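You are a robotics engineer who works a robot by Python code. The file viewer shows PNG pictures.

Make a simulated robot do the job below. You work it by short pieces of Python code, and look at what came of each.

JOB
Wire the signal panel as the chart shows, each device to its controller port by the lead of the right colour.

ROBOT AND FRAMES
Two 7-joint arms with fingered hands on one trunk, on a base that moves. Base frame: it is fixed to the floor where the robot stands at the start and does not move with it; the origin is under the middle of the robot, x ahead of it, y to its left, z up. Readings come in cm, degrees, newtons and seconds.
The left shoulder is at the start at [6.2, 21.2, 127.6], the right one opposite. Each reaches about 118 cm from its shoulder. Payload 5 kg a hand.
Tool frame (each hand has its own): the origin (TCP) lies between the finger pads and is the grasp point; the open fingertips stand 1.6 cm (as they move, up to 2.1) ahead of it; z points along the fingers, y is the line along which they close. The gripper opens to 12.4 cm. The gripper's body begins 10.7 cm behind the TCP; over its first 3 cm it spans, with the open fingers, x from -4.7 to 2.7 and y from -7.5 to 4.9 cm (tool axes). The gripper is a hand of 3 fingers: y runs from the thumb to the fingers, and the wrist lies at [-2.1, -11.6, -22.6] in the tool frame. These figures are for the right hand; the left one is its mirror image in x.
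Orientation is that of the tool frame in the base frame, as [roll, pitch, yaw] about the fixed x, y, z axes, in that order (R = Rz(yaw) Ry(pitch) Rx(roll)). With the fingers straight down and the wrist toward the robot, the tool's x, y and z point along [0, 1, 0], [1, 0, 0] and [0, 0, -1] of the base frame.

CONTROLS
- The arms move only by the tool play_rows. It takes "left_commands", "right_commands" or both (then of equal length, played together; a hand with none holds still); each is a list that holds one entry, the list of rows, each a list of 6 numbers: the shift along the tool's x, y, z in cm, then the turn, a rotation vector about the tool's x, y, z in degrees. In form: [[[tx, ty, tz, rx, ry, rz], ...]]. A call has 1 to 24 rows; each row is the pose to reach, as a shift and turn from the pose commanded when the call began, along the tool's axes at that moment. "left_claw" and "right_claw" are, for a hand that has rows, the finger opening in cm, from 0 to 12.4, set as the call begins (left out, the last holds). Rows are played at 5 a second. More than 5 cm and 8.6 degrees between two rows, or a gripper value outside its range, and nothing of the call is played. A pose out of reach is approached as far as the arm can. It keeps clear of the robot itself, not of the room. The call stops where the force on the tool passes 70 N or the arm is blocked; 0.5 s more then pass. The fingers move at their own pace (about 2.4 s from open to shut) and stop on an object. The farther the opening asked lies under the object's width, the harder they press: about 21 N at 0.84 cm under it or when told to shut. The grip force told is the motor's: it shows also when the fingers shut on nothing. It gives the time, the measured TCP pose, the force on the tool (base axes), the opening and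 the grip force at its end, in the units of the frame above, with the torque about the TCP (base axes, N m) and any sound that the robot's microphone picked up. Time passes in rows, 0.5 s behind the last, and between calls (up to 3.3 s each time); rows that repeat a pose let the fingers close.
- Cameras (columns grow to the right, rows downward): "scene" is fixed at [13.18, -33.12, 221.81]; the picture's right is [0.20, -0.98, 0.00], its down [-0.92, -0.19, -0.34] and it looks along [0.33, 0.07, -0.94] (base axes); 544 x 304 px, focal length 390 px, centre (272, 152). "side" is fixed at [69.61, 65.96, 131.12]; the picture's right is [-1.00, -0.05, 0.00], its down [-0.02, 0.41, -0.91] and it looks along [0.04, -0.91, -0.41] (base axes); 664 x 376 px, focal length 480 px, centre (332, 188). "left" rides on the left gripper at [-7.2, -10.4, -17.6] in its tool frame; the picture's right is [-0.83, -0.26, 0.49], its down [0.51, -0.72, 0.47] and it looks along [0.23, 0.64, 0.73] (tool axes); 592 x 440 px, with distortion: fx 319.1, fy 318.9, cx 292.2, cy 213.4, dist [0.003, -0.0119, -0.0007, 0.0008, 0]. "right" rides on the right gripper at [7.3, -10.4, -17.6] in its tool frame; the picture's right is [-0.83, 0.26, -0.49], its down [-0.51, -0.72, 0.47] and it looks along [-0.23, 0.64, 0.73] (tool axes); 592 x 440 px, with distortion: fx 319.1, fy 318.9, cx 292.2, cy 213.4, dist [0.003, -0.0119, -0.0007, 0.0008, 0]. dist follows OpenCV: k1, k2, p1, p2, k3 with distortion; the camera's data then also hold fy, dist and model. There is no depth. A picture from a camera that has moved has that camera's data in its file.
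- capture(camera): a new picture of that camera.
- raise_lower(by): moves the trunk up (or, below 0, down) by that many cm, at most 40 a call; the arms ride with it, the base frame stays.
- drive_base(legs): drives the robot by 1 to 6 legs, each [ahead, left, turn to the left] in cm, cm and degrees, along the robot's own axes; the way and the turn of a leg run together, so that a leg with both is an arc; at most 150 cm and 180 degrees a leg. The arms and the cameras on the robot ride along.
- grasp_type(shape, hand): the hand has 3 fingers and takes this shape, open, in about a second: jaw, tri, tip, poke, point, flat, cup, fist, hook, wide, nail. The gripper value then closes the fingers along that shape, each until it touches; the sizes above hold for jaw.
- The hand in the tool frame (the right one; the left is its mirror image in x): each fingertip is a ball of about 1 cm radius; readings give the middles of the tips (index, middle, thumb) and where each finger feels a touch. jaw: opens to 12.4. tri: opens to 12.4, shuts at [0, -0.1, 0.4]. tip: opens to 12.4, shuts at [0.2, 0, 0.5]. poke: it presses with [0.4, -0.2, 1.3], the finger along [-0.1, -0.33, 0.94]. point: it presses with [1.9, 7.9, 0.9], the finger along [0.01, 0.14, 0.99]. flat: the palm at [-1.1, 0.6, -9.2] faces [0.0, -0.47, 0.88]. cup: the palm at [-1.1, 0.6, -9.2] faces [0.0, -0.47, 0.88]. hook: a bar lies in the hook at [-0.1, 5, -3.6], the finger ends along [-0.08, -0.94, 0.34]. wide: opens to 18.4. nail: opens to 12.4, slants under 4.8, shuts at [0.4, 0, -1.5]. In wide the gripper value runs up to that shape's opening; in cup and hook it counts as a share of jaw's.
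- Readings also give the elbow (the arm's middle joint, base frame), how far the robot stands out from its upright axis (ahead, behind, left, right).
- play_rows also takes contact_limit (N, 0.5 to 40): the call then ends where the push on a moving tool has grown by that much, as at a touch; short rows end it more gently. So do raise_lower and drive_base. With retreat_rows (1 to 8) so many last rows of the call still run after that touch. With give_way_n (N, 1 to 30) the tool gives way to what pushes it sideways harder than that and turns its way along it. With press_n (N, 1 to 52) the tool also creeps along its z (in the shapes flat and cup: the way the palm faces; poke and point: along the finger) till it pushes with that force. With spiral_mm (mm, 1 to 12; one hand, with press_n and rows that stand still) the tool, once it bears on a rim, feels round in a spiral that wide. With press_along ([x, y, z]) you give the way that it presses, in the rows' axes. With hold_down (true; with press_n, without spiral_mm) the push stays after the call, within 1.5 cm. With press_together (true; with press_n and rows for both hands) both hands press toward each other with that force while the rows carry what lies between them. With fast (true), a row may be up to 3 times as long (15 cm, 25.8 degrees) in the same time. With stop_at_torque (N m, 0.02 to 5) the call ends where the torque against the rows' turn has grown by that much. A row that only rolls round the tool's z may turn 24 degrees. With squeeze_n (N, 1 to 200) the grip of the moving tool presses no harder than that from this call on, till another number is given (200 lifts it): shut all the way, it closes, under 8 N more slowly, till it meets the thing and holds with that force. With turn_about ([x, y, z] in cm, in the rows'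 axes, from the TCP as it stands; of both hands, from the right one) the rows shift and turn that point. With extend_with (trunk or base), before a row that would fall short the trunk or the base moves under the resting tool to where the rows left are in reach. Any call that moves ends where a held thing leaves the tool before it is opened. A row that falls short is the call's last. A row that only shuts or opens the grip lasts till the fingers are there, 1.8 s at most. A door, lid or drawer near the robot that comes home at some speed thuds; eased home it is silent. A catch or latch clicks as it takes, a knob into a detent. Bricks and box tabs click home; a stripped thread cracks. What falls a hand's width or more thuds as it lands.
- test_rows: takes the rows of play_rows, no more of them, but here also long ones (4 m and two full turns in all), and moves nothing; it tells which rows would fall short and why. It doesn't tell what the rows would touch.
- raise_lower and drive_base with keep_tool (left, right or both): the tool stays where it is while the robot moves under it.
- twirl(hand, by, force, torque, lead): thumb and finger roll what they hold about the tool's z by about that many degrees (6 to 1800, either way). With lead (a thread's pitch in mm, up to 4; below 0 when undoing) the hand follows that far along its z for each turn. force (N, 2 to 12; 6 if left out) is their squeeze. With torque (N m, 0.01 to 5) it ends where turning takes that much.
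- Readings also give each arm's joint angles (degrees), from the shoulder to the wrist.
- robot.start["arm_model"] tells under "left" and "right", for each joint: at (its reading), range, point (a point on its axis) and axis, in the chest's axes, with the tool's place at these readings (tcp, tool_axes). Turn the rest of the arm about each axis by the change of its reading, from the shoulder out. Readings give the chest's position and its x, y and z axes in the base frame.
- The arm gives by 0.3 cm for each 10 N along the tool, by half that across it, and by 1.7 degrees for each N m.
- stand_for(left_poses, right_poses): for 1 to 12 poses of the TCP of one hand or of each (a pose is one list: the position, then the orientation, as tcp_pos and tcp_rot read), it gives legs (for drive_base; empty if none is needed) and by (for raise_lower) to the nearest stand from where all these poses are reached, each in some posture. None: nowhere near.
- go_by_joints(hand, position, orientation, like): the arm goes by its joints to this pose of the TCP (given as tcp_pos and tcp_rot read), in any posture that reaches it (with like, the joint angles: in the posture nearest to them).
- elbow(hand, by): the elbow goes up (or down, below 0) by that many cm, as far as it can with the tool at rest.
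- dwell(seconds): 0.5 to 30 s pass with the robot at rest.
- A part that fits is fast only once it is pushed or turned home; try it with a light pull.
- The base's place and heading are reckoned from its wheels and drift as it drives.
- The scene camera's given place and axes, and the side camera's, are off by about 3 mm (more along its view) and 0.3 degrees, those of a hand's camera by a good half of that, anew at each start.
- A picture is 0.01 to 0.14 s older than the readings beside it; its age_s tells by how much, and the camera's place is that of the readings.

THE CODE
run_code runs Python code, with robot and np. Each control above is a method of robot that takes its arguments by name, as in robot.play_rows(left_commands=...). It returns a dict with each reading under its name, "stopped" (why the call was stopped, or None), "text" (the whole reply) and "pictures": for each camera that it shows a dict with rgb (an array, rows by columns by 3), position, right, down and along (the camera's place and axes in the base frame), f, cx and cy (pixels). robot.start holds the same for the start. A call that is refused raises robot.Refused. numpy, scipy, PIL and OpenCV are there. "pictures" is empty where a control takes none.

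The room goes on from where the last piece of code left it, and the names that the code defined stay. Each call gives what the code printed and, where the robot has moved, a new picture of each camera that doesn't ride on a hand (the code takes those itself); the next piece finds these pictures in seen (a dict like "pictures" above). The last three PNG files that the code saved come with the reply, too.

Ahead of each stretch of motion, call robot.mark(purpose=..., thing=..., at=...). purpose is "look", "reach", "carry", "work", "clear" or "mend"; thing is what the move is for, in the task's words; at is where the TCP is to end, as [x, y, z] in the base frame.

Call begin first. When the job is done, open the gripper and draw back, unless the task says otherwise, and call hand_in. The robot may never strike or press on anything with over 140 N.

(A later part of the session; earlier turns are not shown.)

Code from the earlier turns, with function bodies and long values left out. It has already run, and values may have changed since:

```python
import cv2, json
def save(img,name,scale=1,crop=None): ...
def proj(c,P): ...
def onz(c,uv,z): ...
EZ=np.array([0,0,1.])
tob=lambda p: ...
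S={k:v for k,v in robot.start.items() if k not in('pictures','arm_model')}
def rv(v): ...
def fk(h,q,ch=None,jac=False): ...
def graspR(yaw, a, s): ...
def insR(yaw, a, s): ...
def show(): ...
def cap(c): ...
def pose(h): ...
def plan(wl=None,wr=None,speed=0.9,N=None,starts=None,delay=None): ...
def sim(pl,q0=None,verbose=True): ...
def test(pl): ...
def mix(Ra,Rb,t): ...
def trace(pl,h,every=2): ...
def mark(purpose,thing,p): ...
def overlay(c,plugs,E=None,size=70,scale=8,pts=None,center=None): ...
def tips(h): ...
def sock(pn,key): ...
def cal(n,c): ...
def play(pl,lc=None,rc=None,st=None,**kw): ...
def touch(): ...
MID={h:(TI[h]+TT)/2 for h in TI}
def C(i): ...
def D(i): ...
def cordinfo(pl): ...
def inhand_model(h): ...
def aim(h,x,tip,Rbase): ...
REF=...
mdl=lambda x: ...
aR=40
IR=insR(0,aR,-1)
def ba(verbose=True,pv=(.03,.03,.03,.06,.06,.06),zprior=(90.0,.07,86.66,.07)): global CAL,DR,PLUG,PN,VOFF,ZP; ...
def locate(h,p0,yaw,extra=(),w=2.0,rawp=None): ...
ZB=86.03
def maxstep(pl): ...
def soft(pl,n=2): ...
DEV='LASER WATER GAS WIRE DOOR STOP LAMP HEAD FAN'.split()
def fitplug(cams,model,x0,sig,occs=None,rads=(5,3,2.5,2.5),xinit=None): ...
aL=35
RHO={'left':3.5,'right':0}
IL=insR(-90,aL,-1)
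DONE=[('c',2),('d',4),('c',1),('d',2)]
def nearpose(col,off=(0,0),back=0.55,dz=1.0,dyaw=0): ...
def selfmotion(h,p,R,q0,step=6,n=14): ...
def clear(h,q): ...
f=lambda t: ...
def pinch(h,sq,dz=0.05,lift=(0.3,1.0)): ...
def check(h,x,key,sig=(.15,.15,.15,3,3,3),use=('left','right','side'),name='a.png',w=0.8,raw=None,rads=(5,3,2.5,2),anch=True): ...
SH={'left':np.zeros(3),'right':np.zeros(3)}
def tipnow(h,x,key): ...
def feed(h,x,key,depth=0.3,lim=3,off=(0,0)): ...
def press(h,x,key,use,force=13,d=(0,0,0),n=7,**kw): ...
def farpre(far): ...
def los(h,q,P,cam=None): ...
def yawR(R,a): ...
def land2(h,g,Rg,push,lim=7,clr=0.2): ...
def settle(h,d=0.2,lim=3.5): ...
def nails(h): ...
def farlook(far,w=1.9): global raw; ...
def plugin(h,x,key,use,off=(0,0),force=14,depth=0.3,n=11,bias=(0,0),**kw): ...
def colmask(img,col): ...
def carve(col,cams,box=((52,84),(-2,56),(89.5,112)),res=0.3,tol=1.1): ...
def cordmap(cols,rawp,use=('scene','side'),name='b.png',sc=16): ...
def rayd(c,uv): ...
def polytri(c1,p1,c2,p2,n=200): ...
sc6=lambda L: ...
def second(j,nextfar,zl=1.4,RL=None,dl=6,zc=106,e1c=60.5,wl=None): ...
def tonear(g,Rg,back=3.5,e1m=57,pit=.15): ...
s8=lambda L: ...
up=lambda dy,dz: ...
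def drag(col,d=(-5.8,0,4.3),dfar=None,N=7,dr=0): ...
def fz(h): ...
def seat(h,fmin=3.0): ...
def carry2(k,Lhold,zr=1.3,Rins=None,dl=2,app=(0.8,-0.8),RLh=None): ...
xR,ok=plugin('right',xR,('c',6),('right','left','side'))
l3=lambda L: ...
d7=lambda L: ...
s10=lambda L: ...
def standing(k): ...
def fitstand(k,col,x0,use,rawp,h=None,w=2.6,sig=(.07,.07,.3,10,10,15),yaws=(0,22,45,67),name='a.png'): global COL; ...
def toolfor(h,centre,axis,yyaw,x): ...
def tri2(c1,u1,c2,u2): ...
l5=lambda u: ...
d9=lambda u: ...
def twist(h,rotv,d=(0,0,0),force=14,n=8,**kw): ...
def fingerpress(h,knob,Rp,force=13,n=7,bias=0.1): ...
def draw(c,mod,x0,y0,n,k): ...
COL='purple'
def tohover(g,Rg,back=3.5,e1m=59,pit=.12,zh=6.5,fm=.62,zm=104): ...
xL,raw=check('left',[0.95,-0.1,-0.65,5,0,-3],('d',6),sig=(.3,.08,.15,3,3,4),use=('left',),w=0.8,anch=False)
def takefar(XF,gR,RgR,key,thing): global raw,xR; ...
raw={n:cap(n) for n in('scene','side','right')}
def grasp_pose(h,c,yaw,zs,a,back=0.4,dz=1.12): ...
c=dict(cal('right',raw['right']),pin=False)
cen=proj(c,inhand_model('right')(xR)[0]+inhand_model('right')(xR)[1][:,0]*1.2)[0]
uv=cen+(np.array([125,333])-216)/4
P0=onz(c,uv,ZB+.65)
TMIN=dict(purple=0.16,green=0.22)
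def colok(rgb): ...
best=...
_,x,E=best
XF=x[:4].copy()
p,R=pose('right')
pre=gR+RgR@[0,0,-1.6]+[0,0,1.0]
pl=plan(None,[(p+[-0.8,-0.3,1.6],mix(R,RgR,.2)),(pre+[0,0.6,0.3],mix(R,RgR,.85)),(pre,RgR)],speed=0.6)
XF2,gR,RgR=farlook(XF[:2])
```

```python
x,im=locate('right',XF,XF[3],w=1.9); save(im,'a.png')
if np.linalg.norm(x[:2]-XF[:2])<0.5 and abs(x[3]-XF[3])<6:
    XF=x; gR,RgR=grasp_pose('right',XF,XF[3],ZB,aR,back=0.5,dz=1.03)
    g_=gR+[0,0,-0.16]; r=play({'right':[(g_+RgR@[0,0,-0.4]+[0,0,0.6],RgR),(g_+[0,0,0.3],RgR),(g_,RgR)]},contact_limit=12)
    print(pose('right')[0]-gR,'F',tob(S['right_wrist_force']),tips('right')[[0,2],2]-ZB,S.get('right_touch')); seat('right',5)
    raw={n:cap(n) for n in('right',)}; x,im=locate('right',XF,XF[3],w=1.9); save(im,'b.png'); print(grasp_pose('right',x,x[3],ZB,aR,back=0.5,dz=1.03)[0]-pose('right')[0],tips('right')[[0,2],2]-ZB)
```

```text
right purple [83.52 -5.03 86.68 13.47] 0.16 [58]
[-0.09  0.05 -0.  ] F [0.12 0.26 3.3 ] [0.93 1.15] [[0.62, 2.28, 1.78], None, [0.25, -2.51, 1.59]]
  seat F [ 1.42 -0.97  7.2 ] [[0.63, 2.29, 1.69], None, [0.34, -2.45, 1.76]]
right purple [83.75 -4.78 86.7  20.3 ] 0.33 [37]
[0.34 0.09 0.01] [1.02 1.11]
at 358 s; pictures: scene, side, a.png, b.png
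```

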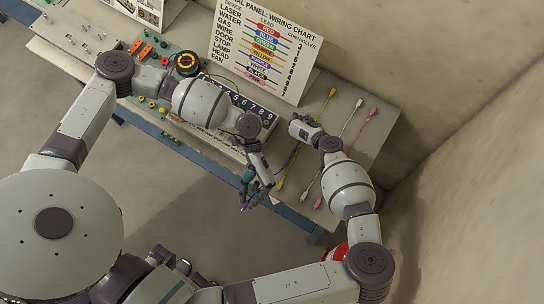

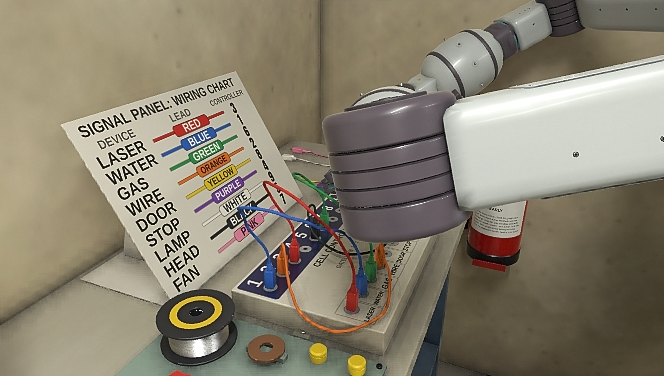

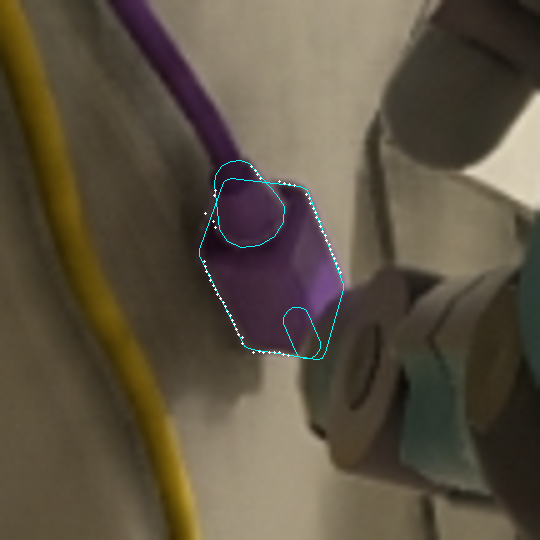

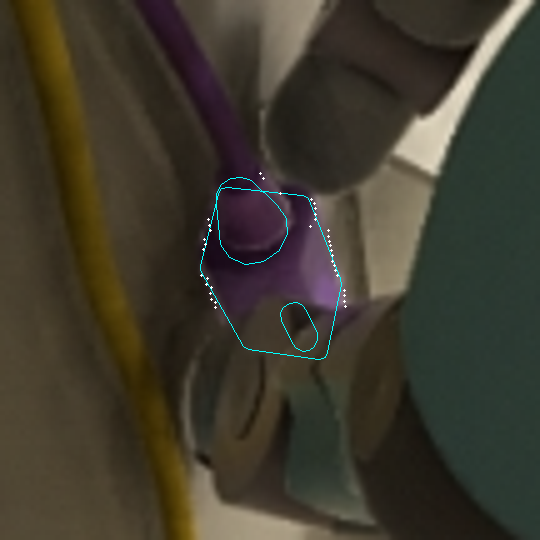

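```python
mark('reach','purple lead, far plug',pose('right')[0])
r=pinch('right',13,dz=-0.02,lift=(0.5,1.2)); show()
xR,raw=check('right',[0.8,0.1,-0.8,0,0,0],('c',4),sig=(.2,.1,.2,4,4,4),use=('right',),w=0.8,anch=False)
raw={n:cap(n) for n in('scene','side','right')}
save(np.hstack([cv2.resize(raw['scene']['rgb'][40:170,160:290],(650,650),interpolation=cv2.INTER_CUBIC),cv2.resize(raw['side']['rgb'][160:290,250:380],(650,650),interpolation=cv2.INTER_CUBIC)]),'c.png')
```

```text
['time_s: 360.0']
w  g 5.8 F [ 0.96 -0.29 -0.5 ] [[0.31, 1.48, 0.56], [-1.26, -0.34, -6.88], [0.03, -1.51, 0.32]] [[0.19, 0.72, 0.43], None, [0.0, -0.73, 0.39]]
left tcp [43.3  -4.7  94.73] q [100.  26. -98. 101. 137. -57. -14.] elbow [ 53.  48. 116.] wrist [ 63.   6. 106.] F [ 0.4   0.36 -1.1 ] w 0.75 g 5.0
right tcp [82.56 -5.21 88.51] q [ 114.   46. -119.   92.   -6.   15.   25.] elbow [ 39. -44. 126.] wrist [ 70. -21. 104.] F [ 0.96 -0.29 -0.5 ] w 0.93 g 5.8
right x [ 0.78  0.11 -0.8   0.16 -0.19 -0.2 ] rms 0.15 n [25] axis [0.97 0.23 0.  ] tip-sock [ 12.45 -29.7   -2.27]
at 360 s; pictures: scene, side, a.png, c.png
```

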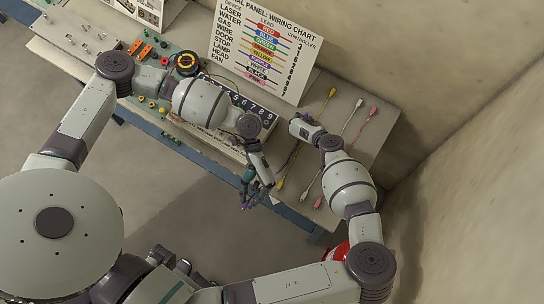

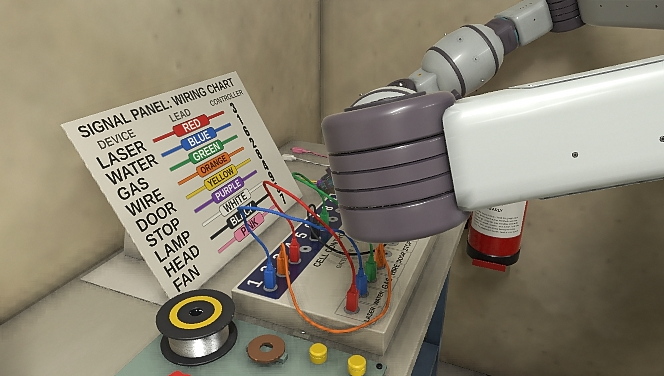

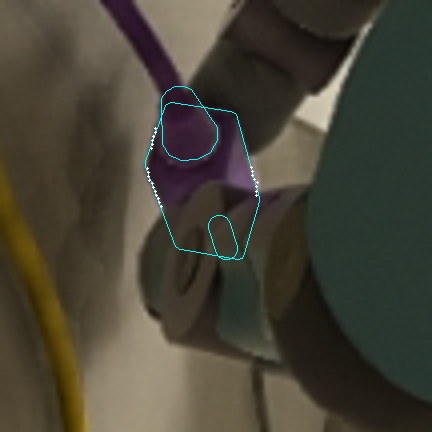

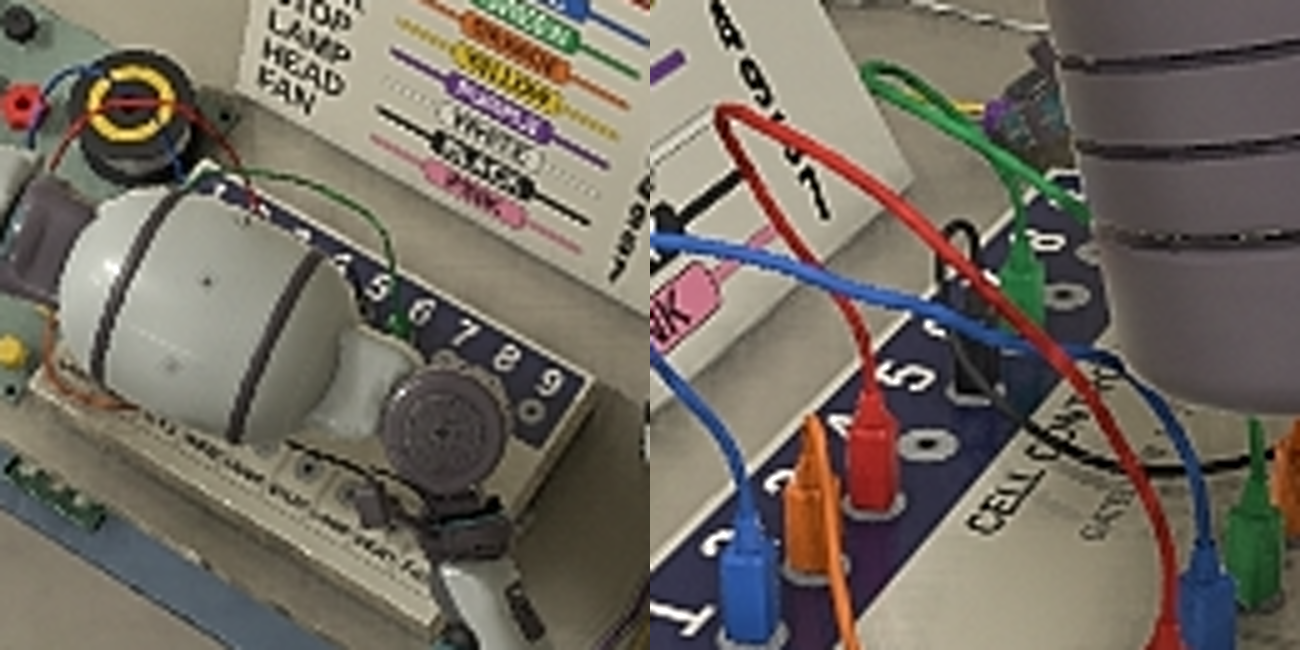

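```python
cS,cD=cal('scene',raw['scene']),cal('side',raw['side'])
polytri(cS,np.array([(398,310),(390,265),(380,230),(355,205),(315,185),(270,174),(230,172),(195,180),(180,187)])/5+[160,40],cD,(np.array([(1020,235),(1018,195),(1000,155),(965,115),(925,85),(885,66),(866,72),(880,92),(930,120),(990,155),(1050,195),(1085,220)])-[650,0])/5+[250,160])
print('red'); polytri(cS,np.array([(250,200),(238,160),(215,130),(180,108),(130,102),(90,112),(62,145)])/5+[160,40],cD,(np.array([(873,390),(855,325),(810,260),(760,190),(725,130),(722,110),(760,115),(840,170),(930,240),(1020,320),(1100,410),(1150,500),(1168,600)])-[650,0])/5+[250,160])
for yaw in(0,-30,-60,30):
    Ri=insR(yaw,aR,-1); t_=aim('right',xR,C(4)+[0,0,-1],Ri); q=sim(plan(None,[([80,5,104],mix(pose('right')[1],Ri,.5)),t_]),verbose=False)['right']
    print(yaw,q.round(),tob(fk('right',q)[2][3]).round(),[ (t_[0]+t_[1]@np.array(v)).round(1).tolist() for v in([0.3,1.4,.5],[0.3,2.3,-2],[0.3,3.6,-5],[0,-1.5,.35],[0,-2.5,-2.1],[0,-4,-6.2],[-1.3,-0.3,-7],[-1.3,3,-5])])
```

```text
0 [[73.2, 17.8, 94.4, np.float64(0.2)], [72.6, 17.3, 95.8, np.float64(9.8)]]
1 [[74.3, 18.8, 98.4, np.float64(2.7)], [74.5, 19.0, 97.9, np.float64(8.6)]]
2 [[75.5, 20.2, 100.3, np.float64(4.0)], [75.8, 20.5, 99.5, np.float64(7.6)]]
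3 [[75.7, 22.3, 101.7, np.float64(4.8)], [76.0, 22.6, 101.0, np.float64(6.9)]]
4 [[75.1, 25.1, 102.7, np.float64(6.0), 'miss 0.0']]
5 [[73.6, 27.7, 104.0, np.float64(5.9)], [73.7, 27.7, 103.9, np.float64(6.0)]]
6 [[71.9, 29.6, 105.1, np.float64(4.8)], [72.1, 29.9, 104.5, np.float64(6.9)]]
7 [[70.0, 31.2, 105.4, np.float64(3.9)], [70.2, 31.5, 104.8, np.float64(7.7)]]
8 [[69.0, 31.8, 105.3, np.float64(3.4)], [69.3, 32.1, 104.8, np.float64(8.1)]]
red
0 [[73.6, 30.5, 98.0, np.float64(1.5)], [72.6, 29.3, 100.6, np.float64(7.4)]]
1 [[74.7, 31.7, 100.9, np.float64(2.7)], [73.9, 30.8, 102.7, np.float64(6.6)]]
2 [[74.8, 33.3, 103.4, np.float64(3.6)], [74.4, 32.8, 104.4, np.float64(6.0)]]
3 [[74.1, 35.3, 105.5, np.float64(4.6)], [74.0, 35.2, 105.6, np.float64(5.1)]]
4 [[72.3, 38.0, 106.4, np.float64(3.9)], [72.1, 37.7, 106.9, np.float64(5.4)]]
5 [[70.3, 40.1, 106.2, np.float64(3.0)], [69.8, 39.3, 107.4, np.float64(6.3)]]
6 [[67.9, 41.1, 104.4, np.float64(1.6)], [67.1, 40.0, 106.5, np.float64(7.4)]]
0 [ 104.   29. -102.  106.   31.  -39.  116.] [ 47. -32. 119.] [[74.5, 25.1, 92.0], [75.4, 23.5, 93.9], [76.7, 21.6, 96.2], [71.6, 24.8, 91.9], [70.6, 23.2, 93.8], [69.1, 20.6, 96.9], [72.8, 19.1, 96.7], [76.1, 20.3, 95.2]]
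-30 [ 84.  22. -82. 111.  13. -79. 127.] [ 45. -27. 105.] [[74.2, 24.5, 92.0], [74.1, 22.7, 93.9], [74.3, 20.3, 96.2], [71.5, 25.7, 91.9], [69.8, 24.8, 93.8], [67.2, 23.3, 96.9], [69.7, 20.1, 96.7], [73.2, 19.6, 95.2]]
-60 [  61.    3.  -60.  104.  -18. -105.  122.] [ 36. -10.  90.] [[73.6, 24.1, 92.0], [72.7, 22.5, 93.9], [71.6, 20.5, 96.2], [71.9, 26.5, 91.9], [70.0, 26.6, 93.8], [67.0, 26.5, 96.9], [67.5, 22.6, 96.7], [70.3, 20.4, 95.2]]
30 [ 130.   14. -139.   91.   48.   11.  109.] [ 51. -21. 137.] [[74.4, 25.8, 92.0], [76.0, 24.8, 93.9], [78.1, 23.8, 96.2], [72.1, 24.1, 91.9], [72.0, 22.2, 93.8], [72.0, 19.1, 96.9], [76.0, 19.7, 96.7], [78.2, 22.5, 95.2]]
at 360 s; pictures: none, as the robot has not moved
```

```python
def carry3(k,Lhold,wrf,zr=1.3,Rins=None,dl=2,RLh=None):
    pl_,Rl=pose('left'); pr_,Rr=pose('right'); Rins=IR if Rins is None else Rins; RLh=IL if RLh is None else RLh
    tg=aim('right',xR,C(k)+[0,-0.05,zr],Rins); Lh=np.array(Lhold,float)
    f=lambda t:pl_[1]+(Lh[1]-pl_[1])*t; fe=lambda t:pl_[0]+(Lh[0]-pl_[0])*t
    wl=[([fe(.2),f(.04),98],Rl),([fe(.5),f(.22),105],mix(Rl,RLh,.15)),([fe(.85),f(.58),112],mix(Rl,RLh,.55)),([Lh[0],f(.9),Lh[2]+1],mix(Rl,RLh,.92)),(Lh,RLh)]
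    wr=wrf(pr_,Rr,tg)
    pl=plan(wl,wr,speed=0.92)
    N=len(pl['left']); pl['left']=plan(wl,None,N=N-dl)['left']; pl['left']+=[pl['left'][-1]]*dl
    pl=soft(pl); return pl,tg
wrf=lambda p,R,t:[(p+[-0.2,0,2.5],R),(p+[-0.5,2.5,9],mix(R,t[1],.1)),([79,4,103],mix(R,t[1],.42)),([73,14,103.5],mix(R,t[1],.85)),([71.3,21.5,101.5],t[1]),(t[0]+[0.3,0,4],t[1]),(t[0]+[1.2,0,2.2],t[1])]
pl,tg=carry3(4,[59,32,110.5],wrf)
tail=[(tg[0]+[1.3,0,0.9],tg[1]),(tg[0]+[0.9,0,0.2],tg[1]),(tg[0]+[0.3,0,0],tg[1]),tg]
pl['right']+=tail; pl['left']+=[pl['left'][-1]]*4
sim(pl); print(maxstep(pl)); test(pl); cordinfo(pl); trace(pl,'right',3)
```

```text
rows 26 {('right', 'wall'): (4.4, 'upper', 1), ('right', 'plugs'): (4.1, 'hand', 25)}
  left [121.  82. -93. 137.  87. -43. -41.] elbow [ 22.  79. 128.]
  right [ 109.   29. -105.  107.   33.  -39.  118.] elbow [ 48. -32. 122.]
0.9
every row is in reach
  gap,low [(32, 84), (28, 87), (24, 90), (22, 93), (21, 95), (20, 96), (19, 96), (19, 96), (19, 96), (19, 94), (22, 92), (23, 92), (23, 91)]
    0 [82. -5. 90.] [ 116.   47. -121.   93.   -6.   15.   26.] [ 39. -44. 127.] 
    3 [82. -2. 99.] [ 129.   44. -128.   99.    3.    9.   43.] [ 39. -43. 135.] 
    6 [ 80.   2. 102.] [ 135.   42. -130.  103.   16.    2.   58.] [ 40. -41. 138.] 
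    9 [ 78.   6. 103.] [ 135.   41. -128.  107.   28.   -7.   70.] [ 40. -40. 139.] 
    12 [ 75.   9. 103.] [ 130.   41. -121.  111.   37.  -18.   83.] [ 41. -41. 136.] 
    15 [ 73.  15. 103.] [ 123.   40. -111.  114.   41.  -30.  100.] [ 43. -40. 132.] 
    18 [ 72.  24. 100.] [ 114.   31. -104.  110.   38.  -40.  117.] [ 47. -33. 126.] 
    21 [74. 25. 97.] [ 111.   29. -105.  106.   36.  -38.  117.] [ 48. -32. 124.] 
    24 [73. 25. 94.] [ 109.   29. -105.  106.   33.  -38.  118.] [ 48. -32. 122.] 
    25 [73. 25. 94.] [ 109.   29. -105.  107.   33.  -39.  119.] [ 48. -32. 122.]
at 360 s; pictures: scene, side
```

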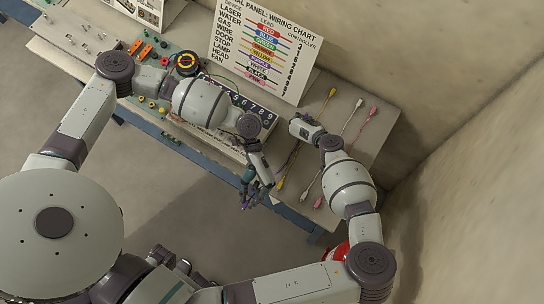

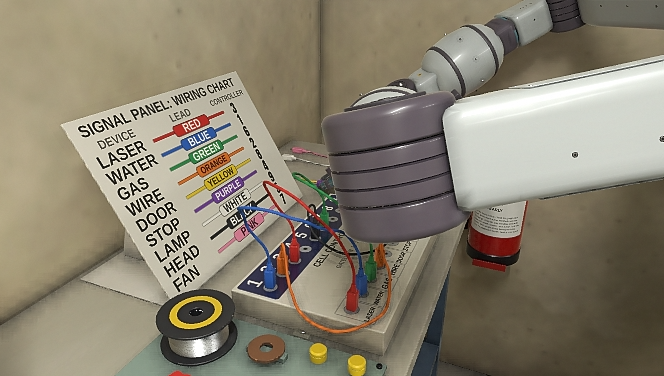

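```python
mark('carry','purple lead to port 4',tg[0])
r=play({h:pl[h][:22] for h in pl}); show(); touch()
xR,raw=check('right',xR,('c',4),sig=(.2,.15,.2,4,5,5),use=('right','left','side'),w=0.8)
save(np.hstack([cv2.resize(raw['left']['rgb'][140:400,250:510],(650,650),interpolation=cv2.INTER_CUBIC),cv2.resize(raw['side']['rgb'][160:290,240:370],(650,650),interpolation=cv2.INTER_CUBIC)]),'c.png')
```

```text
left tcp [ 58.95  31.99 110.44] q [121.  82. -93. 137.  87. -43. -41.] elbow [ 22.  79. 128.] wrist [ 48.  44. 130.] F [0.37 0.45 0.1 ] w 1.02 g 4.9
right tcp [74.42 24.45 96.37] q [ 110.   29. -104.  106.   36.  -38.  116.] elbow [ 48. -32. 124.] wrist [ 63.   8. 112.] F [-0.74  0.26 -0.3 ] w 0.89 g 6.2
   left_torque: [-0.01, 0.01, -0.04]
   left_fingertips: [[-0.27, 1.34, 0.52], [1.22, -0.25, -7.11], [-0.17, -1.6, 0.28]]
   left_touch: [[-0.23, 0.63, 0.52], -, [-0.06, -0.68, 0.42]]
   right_torque: [0.01, 0.0, 0.01]
   right_fingertips: [[0.34, 1.54, 0.54], [-1.21, -0.31, -7.13], [-0.13, -1.48, 0.29]]
   right_touch: [[0.22, 0.76, 0.5], -, [0.0, -0.6, 0.38]]
   right anchor [-0.12  0.09] n 1 sd [0. 0.]
   left anchor [-0.08  0.01] n 3 sd [0.01 0.01]
   side anchor [-0.06  0.06] n 2 sd [0.03 0.01]
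right x [ 0.71  0.07 -0.91 -0.65 -0.08  0.34] rms 0.18 n [17, 27, 11] axis [ 0.01  0.   -1.  ] tip-sock [ 1.46 -0.08  3.27]
at 365 s; pictures: scene, side, a.png, c.png
```

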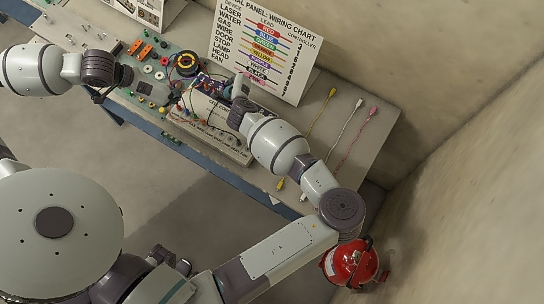

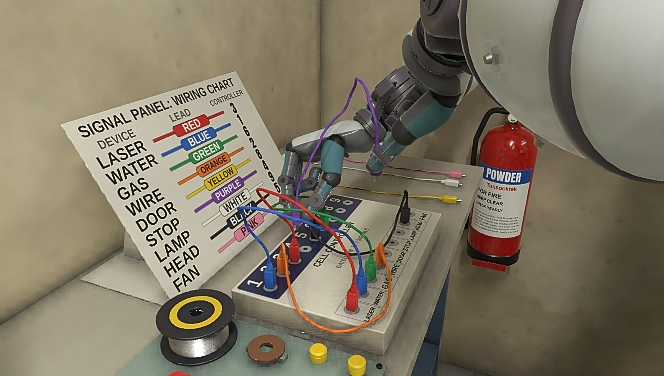

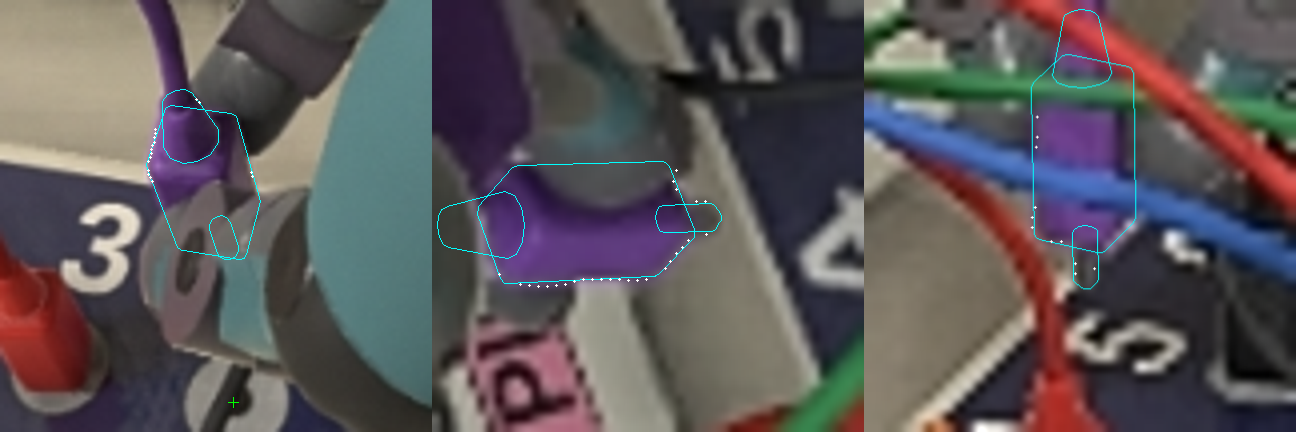

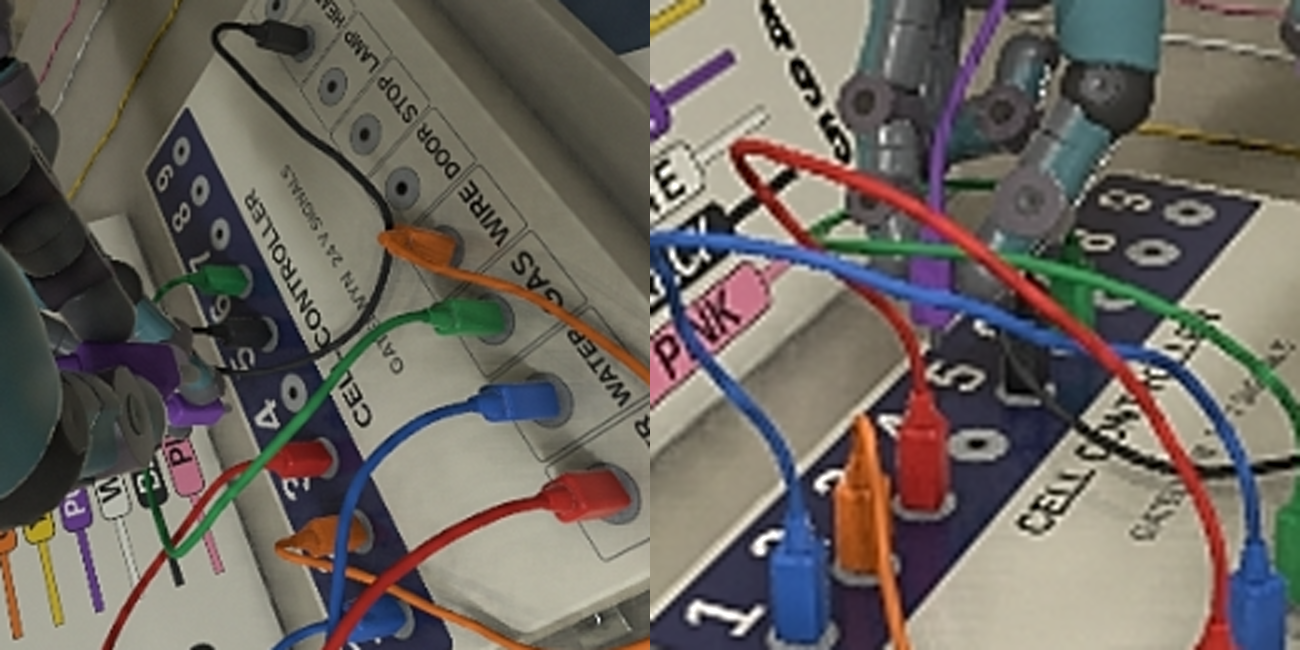

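```python
p,R=pose('right'); tg=aim('right',xR,C(4)-SH['right']+[0,0,1.0],R)
rows=[(tg[0]+[1.45,0.1,1.3],tg[1]),(tg[0]+[1.3,0.15,0.4],tg[1]),(tg[0]+[0.6,0.1,0.05],tg[1]),tg]
mark('carry','purple plug to port 4',tg[0])
r=play({'right':rows},contact_limit=4); show()
xR,raw=check('right',xR,('c',4),sig=(.2,.15,.2,4,5,5),use=('right','left','side'),w=0.8)
```

```text
left tcp [ 58.92  31.97 110.45] q [121.  82. -93. 137.  87. -44. -41.] elbow [ 21.  79. 128.] wrist [ 48.  44. 130.] F [-0.03 -0.22  0.4 ] w 1.02 g 5.1
right tcp [72.98 24.63 94.33] q [ 108.   28. -104.  107.   34.  -40.  118.] elbow [ 48. -32. 122.] wrist [ 61.   9. 110.] F [0.02 0.54 0.  ] w 0.88 g 6.0
   right anchor [-0.03  0.  ] n 1 sd [0. 0.]
   left anchor [-0.06  0.01] n 3 sd [0.01 0.01]
   side anchor [-0.05  0.05] n 2 sd [0.04 0.  ]
right x [ 0.67  0.06 -0.86 -2.43 -5.43 -0.97] rms 0.2 n [10, 23, 13] axis [-0.02 -0.1  -0.99] tip-sock [-0.16 -0.12  1.27]
at 367 s; pictures: scene, side, a.png
```

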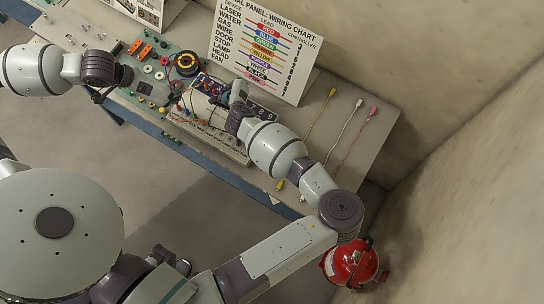

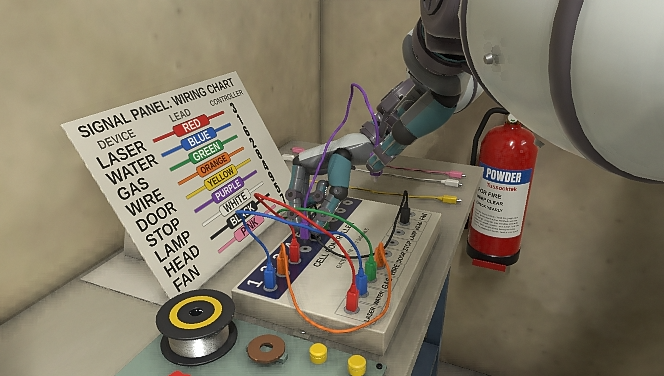

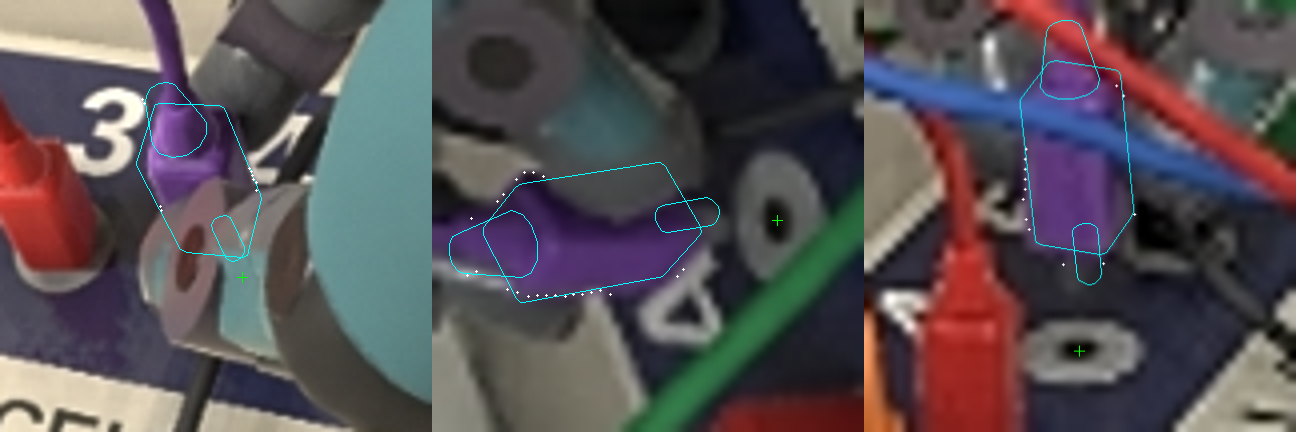

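```python
print(raw['right']['rgb'][300,250],raw['left']['rgb'][300,325],raw['side']['rgb'][233,304],raw['side']['rgb'][243,312])
TMIN['purple']=0.45
xR,_=check('right',[0.71,0.07,-0.91,-0.65,-0.08,0.34],('c',4),sig=(.1,.08,.1,2,1.5,1.5),use=('right','left','side'),w=0.8,raw=raw,rads=(2.5,2,2))
```

```text
[134  41  37] [63 44 78] [ 89  51 118] [28 29 42]
   right anchor [-0.03  0.  ] n 1 sd [0. 0.]
   left anchor [-0.06  0.01] n 3 sd [0.01 0.01]
   side anchor [-0.05  0.05] n 2 sd [0.04 0.  ]
right x [ 0.77  0.13 -0.86 -1.41 -0.5  -0.49] rms 0.18 n [20, 28, 23] axis [-0.02 -0.01 -1.  ] tip-sock [-0.08  0.09  1.16]
at 367 s; pictures: a.png
```

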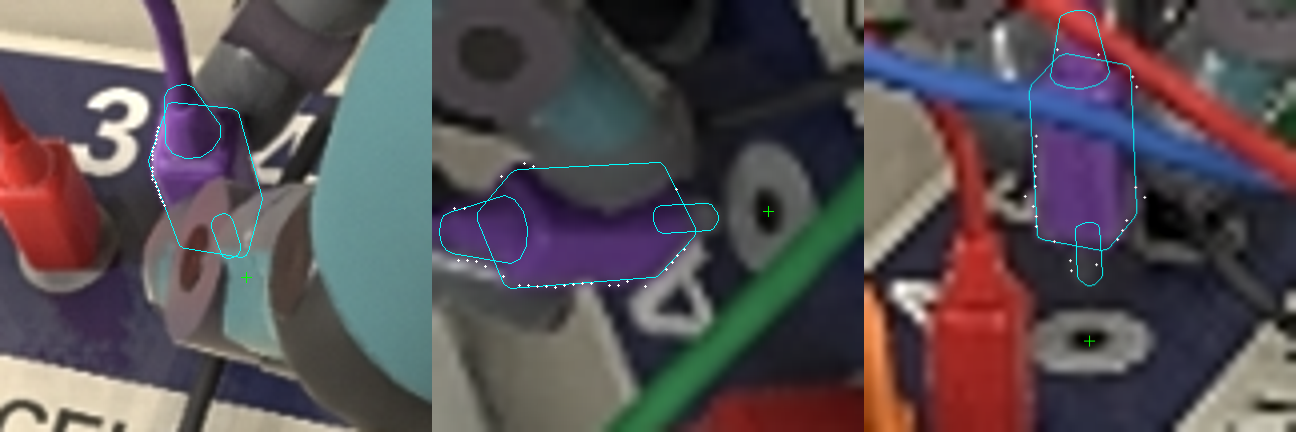

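```python
def plugin(h,x,key,use,off=(0,0),force=14,depth=0.3,n=11,bias=(0,0),tw=0,sig=(.15,.12,.12,3,3,3),rads=(3,2.5,2),**kw):
    mark('work',COL+' plug into '+(('port %d'%key[1]) if key[0]=='c' else DEV[key[1]-1]),aim(h,x,sock(PN,key)-[0,0,1],pose(h)[1])[0])
    feed(h,x,key,depth,off=off)
    x2,raw=check(h,x,key,sig=sig,use=use,name='b.png',rads=rads)
    e,ax=tipnow(h,x2,key); tilt=np.degrees(np.arccos(-ax[2]))
    if tilt>5 or e[2]>-0.04 or np.linalg.norm(e[:2]-off)>0.25: print('HOLD: tilt',round(tilt,1),e); return x2,False
    d=np.clip(ax[:2]*1.5-e[:2]*0.7,-.15,.15)+bias
    y=pose(h)[1][:,1]; k=np.cross(y,EZ); k/=np.linalg.norm(k)     # + turn lowers the thumb
    r=twist(h,k*tw,d=(d[0],d[1],-0.2),force=force,n=n,**kw)
    x2[5]-=0.7*tw*(h=='left')
    x3,raw=check(h,x2,key,sig=(.25,.15,.15,6,5,5),use=use,name='a.png',rads=rads)
    return x3,'snap' in r['text']
print(np.cross([1,0,0],EZ))
xR,ok=plugin('right',xR,('c',4),('right','left','side'),squeeze_n=21); print(ok)
```

```text
[ 0. -1.  0.]
NOTE stopped in row 6 (right hand): the force on the tool changed by as much as was asked; the commanded pose now lies on the row's line, as far along as the tool got ["stopped in row 6 (right hand): the force on the tool changed by as much as was asked; the commanded pose now lies on the row's line, as far along as the tool got"]
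fed: tip-sock [-0.06  0.08 -0.33] F [-0.26 -0.74  0.5 ] g 9.0
   right no socket seen
   left anchor [-0.08  0.01] n 2 sd [0.01 0.  ]
   side anchor [-0.11  0.06] n 1 sd [0. 0.]
right x [ 0.77  0.15 -0.76 -0.78 -4.57  1.31] rms 0.45 n [24, 23, 18] axis [ 0.03 -0.07 -1.  ] tip-sock [-0.01 -0.18 -0.31]
['time_s: 371.5', 'heard: snap']
tcp [72.98 24.49 91.99] F [-0.53 -2.32 11.  ] T [-0.02  0.03  0.03] g 20.6 [[0.31, 1.28, 0.53], [-1.21, -0.31, -7.13], [0.02, -1.4, 0.35]] [[0.17, 0.69, 0.48], None, [0.11, -0.75, 0.41]]
   right no socket seen
   left anchor [-0.01  0.01] n 2 sd [0.01 0.02]
   side anchor [-0.11  0.06] n 1 sd [0. 0.]
right x [ 0.6   0.27 -0.82 -0.13 -2.4   1.65] rms 0.36 n [23, 16, 26] axis [ 0.04 -0.03 -1.  ] tip-sock [ 0.17 -0.13 -0.99]
True
at 371 s; pictures: scene, side, b.png, a.png
```

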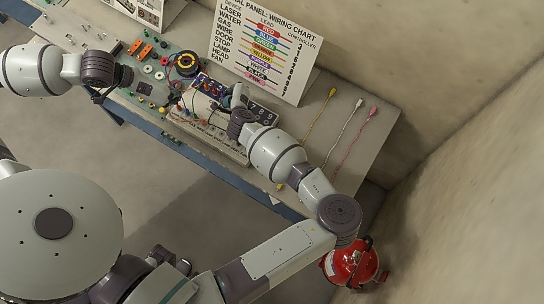

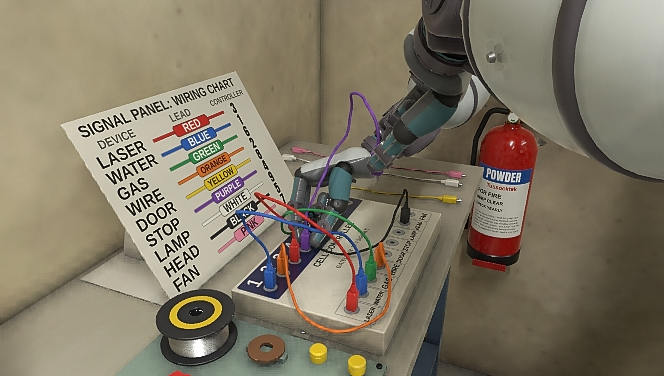

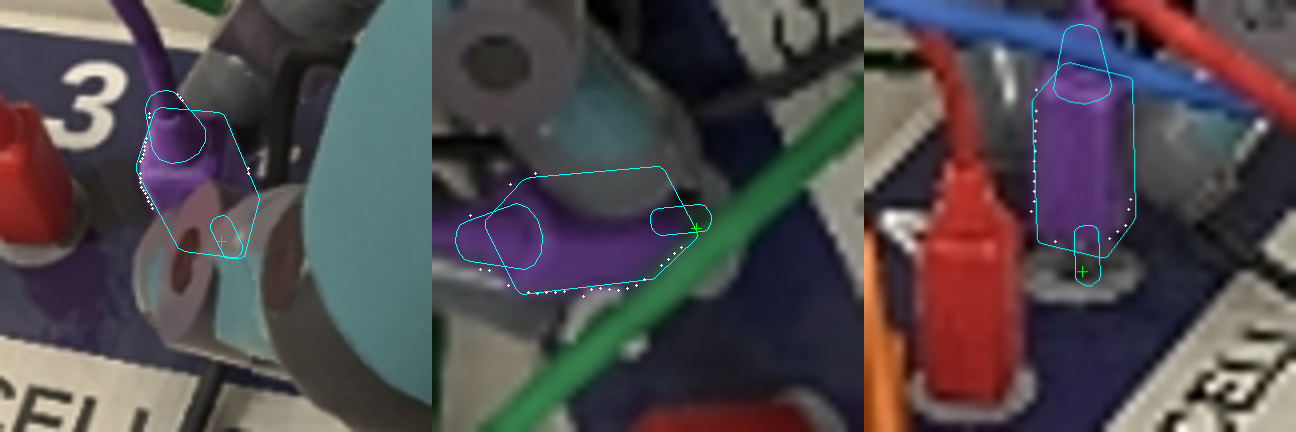

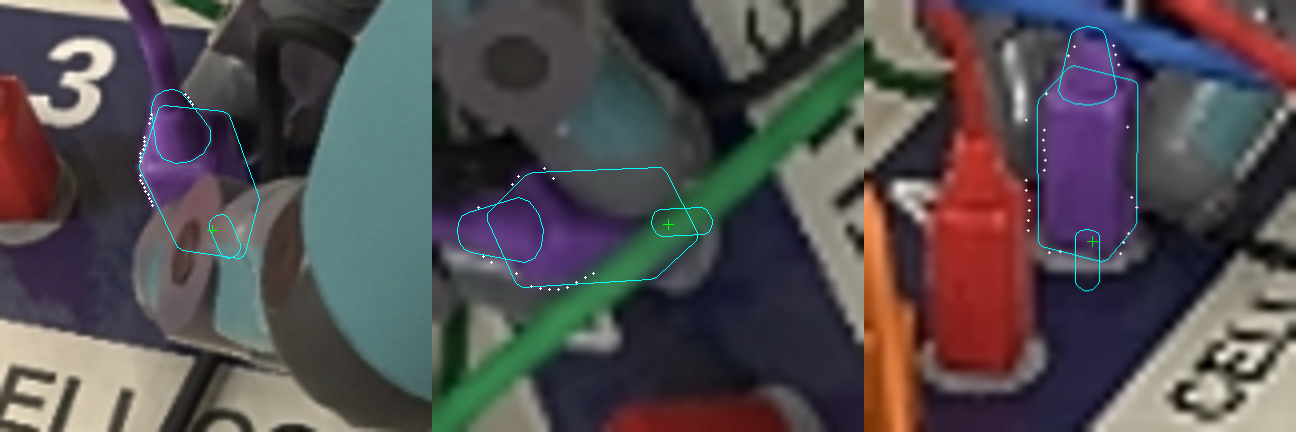

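```python
DONE.append(('c',4))
q0=[118,45,-124,88,-2,6,30]
for far in([92,-8.5],[93,-19],[93,-25.3],[97,-25.3],[100,-25.3],[93,-22]):
    g_,R_=grasp_pose('right',far,0,ZB,aR,back=0.6,dz=1.03); print(far)
    for q in selfmotion('right',g_,R_,q0,step=10,n=4)[::2]: print('   ',q.round(),tob(fk('right',q)[2][3]).round(),clear('right',q))
for k in('yellow','white','pink'):
    g_,R_=nearpose(k); print(k)
    for q in selfmotion('left',g_,R_,[95,8,-95,60,140,-72,-28],step=10,n=2)[::2]: print('   ',q.round(),tob(fk('left',q)[2][3]).round(),clear('left',q))
```

```text
[92, -8.5]
    [ 108.   42. -111.   82.  -31.    9.   54.] [ 41. -41. 122.] {'bench': 4.3, 'ext': 4.8}
    [ 110.   42. -115.   82.  -16.    8.   42.] [ 41. -41. 123.] {'bench': 4.3, 'ext': 5.5}
    [ 112.   41. -118.   82.   -2.    8.   29.] [ 42. -41. 124.] {'bench': 4.3, 'ext': 6.2}
    [ 114.   40. -121.   82.   13.    8.   16.] [ 42. -40. 126.] {'bench': 4.3, 'ext': 6.9}
    [ 116.   39. -125.   82.   28.    9.    3.] [ 43. -40. 127.] {'bench': 4.3}
[93, -19]
    [ 101.   48. -100.   74.  -31.   21.   47.] [ 37. -45. 119.] {'bench': 4.3, 'wall': 4.0, 'ext': 1.2}
    [ 106.   47. -109.   74.  -17.   19.   37.] [ 38. -44. 122.] {'bench': 4.3, 'wall': 4.4, 'ext': 2.6}
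    [ 111.   46. -117.   74.   -3.   19.   27.] [ 39. -44. 124.] {'bench': 4.3, 'wall': 4.9, 'ext': 3.8}
    [ 115.   44. -124.   75.   12.   19.   16.] [ 40. -43. 126.] {'bench': 4.3, 'wall': 5.7, 'ext': 4.7}
    [ 119.   42. -131.   75.   26.   20.    5.] [ 41. -42. 128.] {'bench': 4.3, 'wall': 6.8, 'ext': 5.6}
[93, -25.3]
    [ 98.  50. -95.  70. -30.  28.  43.] [ 35. -46. 118.] {'bench': 4.4, 'wall': 2.7, 'ext': 0.4}
    [ 104.   50. -106.   70.  -17.   26.   34.] [ 36. -46. 121.] {'bench': 4.4, 'wall': 3.0, 'ext': 1.9}
    [ 110.   48. -115.   70.   -3.   25.   25.] [ 37. -45. 123.] {'bench': 4.4, 'wall': 3.5, 'ext': 3.0}
    [ 115.   46. -125.   70.   11.   26.   16.] [ 39. -44. 126.] {'bench': 4.4, 'wall': 4.4, 'ext': 4.0}
    [ 119.   44. -134.   70.   25.   27.    7.] [ 40. -43. 128.] {'bench': 4.4, 'wall': 5.7, 'ext': 5.1}
[97, -25.3]
    [ 98.  45. -93.  60. -30.  32.  42.] [ 38. -43. 117.] {'bench': 4.4, 'wall': 5.8, 'ext': 1.0}
    [ 103.   44. -104.   60.  -16.   31.   34.] [ 39. -42. 120.] {'bench': 4.4, 'wall': 6.0, 'ext': 2.6}
    [ 108.   43. -115.   60.   -2.   30.   26.] [ 40. -42. 122.] {'bench': 4.4, 'wall': 6.6, 'ext': 4.0}
    [ 113.   41. -125.   60.   12.   30.   17.] [ 42. -41. 125.] {'bench': 4.4, 'ext': 5.5}
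    [ 117.   39. -135.   60.   26.   32.    9.] [ 43. -40. 127.] {'bench': 4.4, 'ext': 6.9}
[100, -25.3]
    [ 98.  40. -91.  52. -29.  36.  40.] [ 41. -40. 116.] {'bench': 4.4, 'ext': 2.4}
    [ 103.   40. -103.   52.  -16.   34.   33.] [ 42. -40. 119.] {'bench': 4.4, 'ext': 3.8}
    [ 107.   39. -114.   52.   -2.   34.   26.] [ 43. -39. 121.] {'bench': 4.4, 'ext': 5.1}
    [ 112.   37. -125.   52.   13.   34.   19.] [ 44. -38. 124.] {'bench': 4.4, 'ext': 6.4}
    [ 115.   34. -136.   52.   27.   36.   12.] [ 45. -37. 126.] {'bench': 4.4}
[93, -22]
    [100.  49. -98.  72. -31.  24.  45.] [ 36. -45. 119.] {'bench': 4.3, 'wall': 3.3, 'ext': 0.8}
    [ 105.   48. -107.   72.  -17.   23.   36.] [ 37. -45. 121.] {'bench': 4.3, 'wall': 3.6, 'ext': 2.2}
    [ 110.   47. -116.   72.   -3.   22.   26.] [ 38. -44. 124.] {'bench': 4.3, 'wall': 4.2, 'ext': 3.3}
    [ 115.   45. -124.   72.   11.   22.   16.] [ 39. -43. 126.] {'bench': 4.3, 'wall': 5.1, 'ext': 4.3}
    [ 119.   43. -133.   72.   26.   23.    6.] [ 40. -42. 128.] {'bench': 4.3, 'wall': 6.2, 'ext': 5.2}
yellow
    [ 88.  12. -83.  68. 128. -76. -22.] [ 52.  37. 107.] {'bench': 3.5, 'box': 4.1, 'plugs': 2.0}
    [ 95.  12. -96.  68. 140. -71. -27.] [ 54.  37. 112.] {'bench': 3.5, 'box': 4.1, 'plugs': 3.2}
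    [ 102.   11. -107.   68.  152.  -67.  -34.] [ 55.  36. 116.] {'bench': 3.5, 'box': 4.1, 'plugs': 4.4}
white
    [ 89.  -0. -83.  53. 127. -78. -24.] [ 52.  26. 108.] {'bench': 3.5, 'box': 4.8, 'plugs': 2.0}
    [ 95.  -0. -95.  53. 140. -73. -28.] [ 53.  26. 111.] {'bench': 3.5, 'box': 5.7, 'plugs': 4.3}
    [ 100.   -1. -107.   53.  154.  -70.  -34.] [ 54.  26. 115.] {'bench': 3.5, 'box': 6.7, 'plugs': 5.9}
pink
    [ 89.  -8. -82.  44. 127. -79. -25.] [ 51.  20. 108.] {'bench': 3.5, 'box': 6.0, 'plugs': 3.4}
    [ 94.  -8. -95.  44. 140. -75. -29.] [ 52.  20. 111.] {'bench': 3.5, 'plugs': 5.1}
    [  99.   -9. -107.   44.  154.  -72.  -34.] [ 53.  19. 115.] {'bench': 3.5, 'plugs': 6.9}
at 371 s; pictures: none, as the robot has not moved
```

```python
TMIN['purple']=0.3
xL,_=check('left',xL,('d',6),sig=(.25,.08,.15,3,4,4),use=('left','side'),w=0.8,anch=False,name='c.png')
WAIT=np.array([93,-14.5]); RL=insR(-22,aL,-1)
pl,tgL=second(6,WAIT,RL=RL,dl=7,zl=1.5,wl=lambda t,p,R:[([55.5,25,105],mix(R,t[1],.55)),(t[0]+[-5.5,1.2,3.5],mix(R,t[1],.97)),(t[0]+[-4.2,0,0.8],t[1]),(t[0]+[-2,0,0.1],t[1]),t])
qs=sim(pl,verbose=False); print(los('left',qs['left'],D(6)+[0,0,1.5])); trace(pl,'left',3)
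for q in selfmotion('left',*tgL,qs['left'],step=10,n=5)[4:]: print('  ',q.round(),tob(fk('left',q)[2][3]).round(),los('left',q,D(6)+[0,0,1.5]))
```

```text
left x [ 1.09 -0.14 -0.55  3.18  1.72 -2.56] rms 0.25 n [41, 7] axis [ 0.03  0.05 -1.  ] tip-sock [-1.11 14.37 17.06]
row 10 left ik short
row 11 left ik short
row 12 left ik short
row 13 left ik short
row 14 left ik short
row 15 left ik short
row 16 left ik short
rows 23 {('right', 'wall'): (4.2, 'upper', 19), ('right', 'plugs'): (1.5, 'hand', 0)}
  left [  96.   37.  -91.  132.   23. -107.   58.] elbow [ 49.  56. 115.]
  right [ 117.   46. -123.   84.    3.   12.   25.] elbow [ 39. -44. 128.]
0.9
left hand would fall short: row 11, 12, 13, 14, 15, 16, 17, 18, 19, 20, 21, 22, 23 (row 11: joint 4 at its end (1 is at the shoulder); short by 1.4 cm and 5.0 degrees; the last pose is in reach with the trunk moved by 5.0 cm; with extend_with the robot looks for a place from which the rows are in reach)
left fingertips at the last pose, as now bent (base frame): [[63.9, -5.5, 94.4], [60.5, -6.3, 101.5], [61.7, -3.4, 94.5]]
right fingertips at the last pose, as now bent (base frame): [[79.7, -43.1, 89.3], [74.5, -43.1, 95.2], [78.8, -45.7, 89.5]]
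(-4.3, 'upper')
    0 [ 59.  32. 111.] [121.  82. -93. 137.  88. -44. -41.] [ 22.  79. 128.] 
    3 [ 59.  32. 111.] [121.  82. -93. 137.  88. -44. -41.] [ 22.  79. 128.] 
    6 [ 59.  32. 111.] [121.  82. -93. 137.  88. -44. -41.] [ 22.  79. 128.] 
    9 [ 57.  30. 109.] [119.  79. -93. 143.  64. -48. -11.] [ 24.  78. 128.] 
    12 [ 56.  26. 106.] [ 92.  65. -68. 143.  48. -73.  13.] [ 34.  73. 120.] SHORT
    15 [ 55.  23. 103.] [101.  50. -84. 143.  34. -95.  41.] [ 43.  65. 120.] SHORT
    18 [55. 18. 98.] [ 102.   37.  -96.  140.   28. -111.   65.] [ 50.  56. 119.] 
    21 [60. 17. 95.] [ 102.   37.  -97.  133.   26. -105.   63.] [ 50.  56. 118.] 
    22 [61. 17. 95.] [ 102.   37.  -97.  132.   26. -105.   63.] [ 50.  56. 118.] 
   [  90.   37.  -85.  132.   20. -109.   53.] [ 47.  56. 111.] (-2.4, 'upper')
   [  96.   37.  -91.  132.   23. -107.   58.] [ 49.  56. 115.] (-4.3, 'upper')
   [ 102.   37.  -97.  132.   26. -105.   63.] [ 50.  56. 118.] (-2.5, 'upper')
   [ 107.   36. -102.  132.   29. -103.   67.] [ 51.  56. 122.] (0.8, 'upper')
   [ 113.   35. -108.  132.   32. -100.   72.] [ 51.  55. 125.] (4.4, 'upper')
   [ 118.   33. -114.  132.   34.  -97.   76.] [ 52.  53. 129.] (8.3, 'upper')
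   [ 124.   31. -119.  132.   37.  -94.   80.] [ 52.  52. 133.] (9.8, 'hand')
at 371 s; pictures: scene, side, c.png
```

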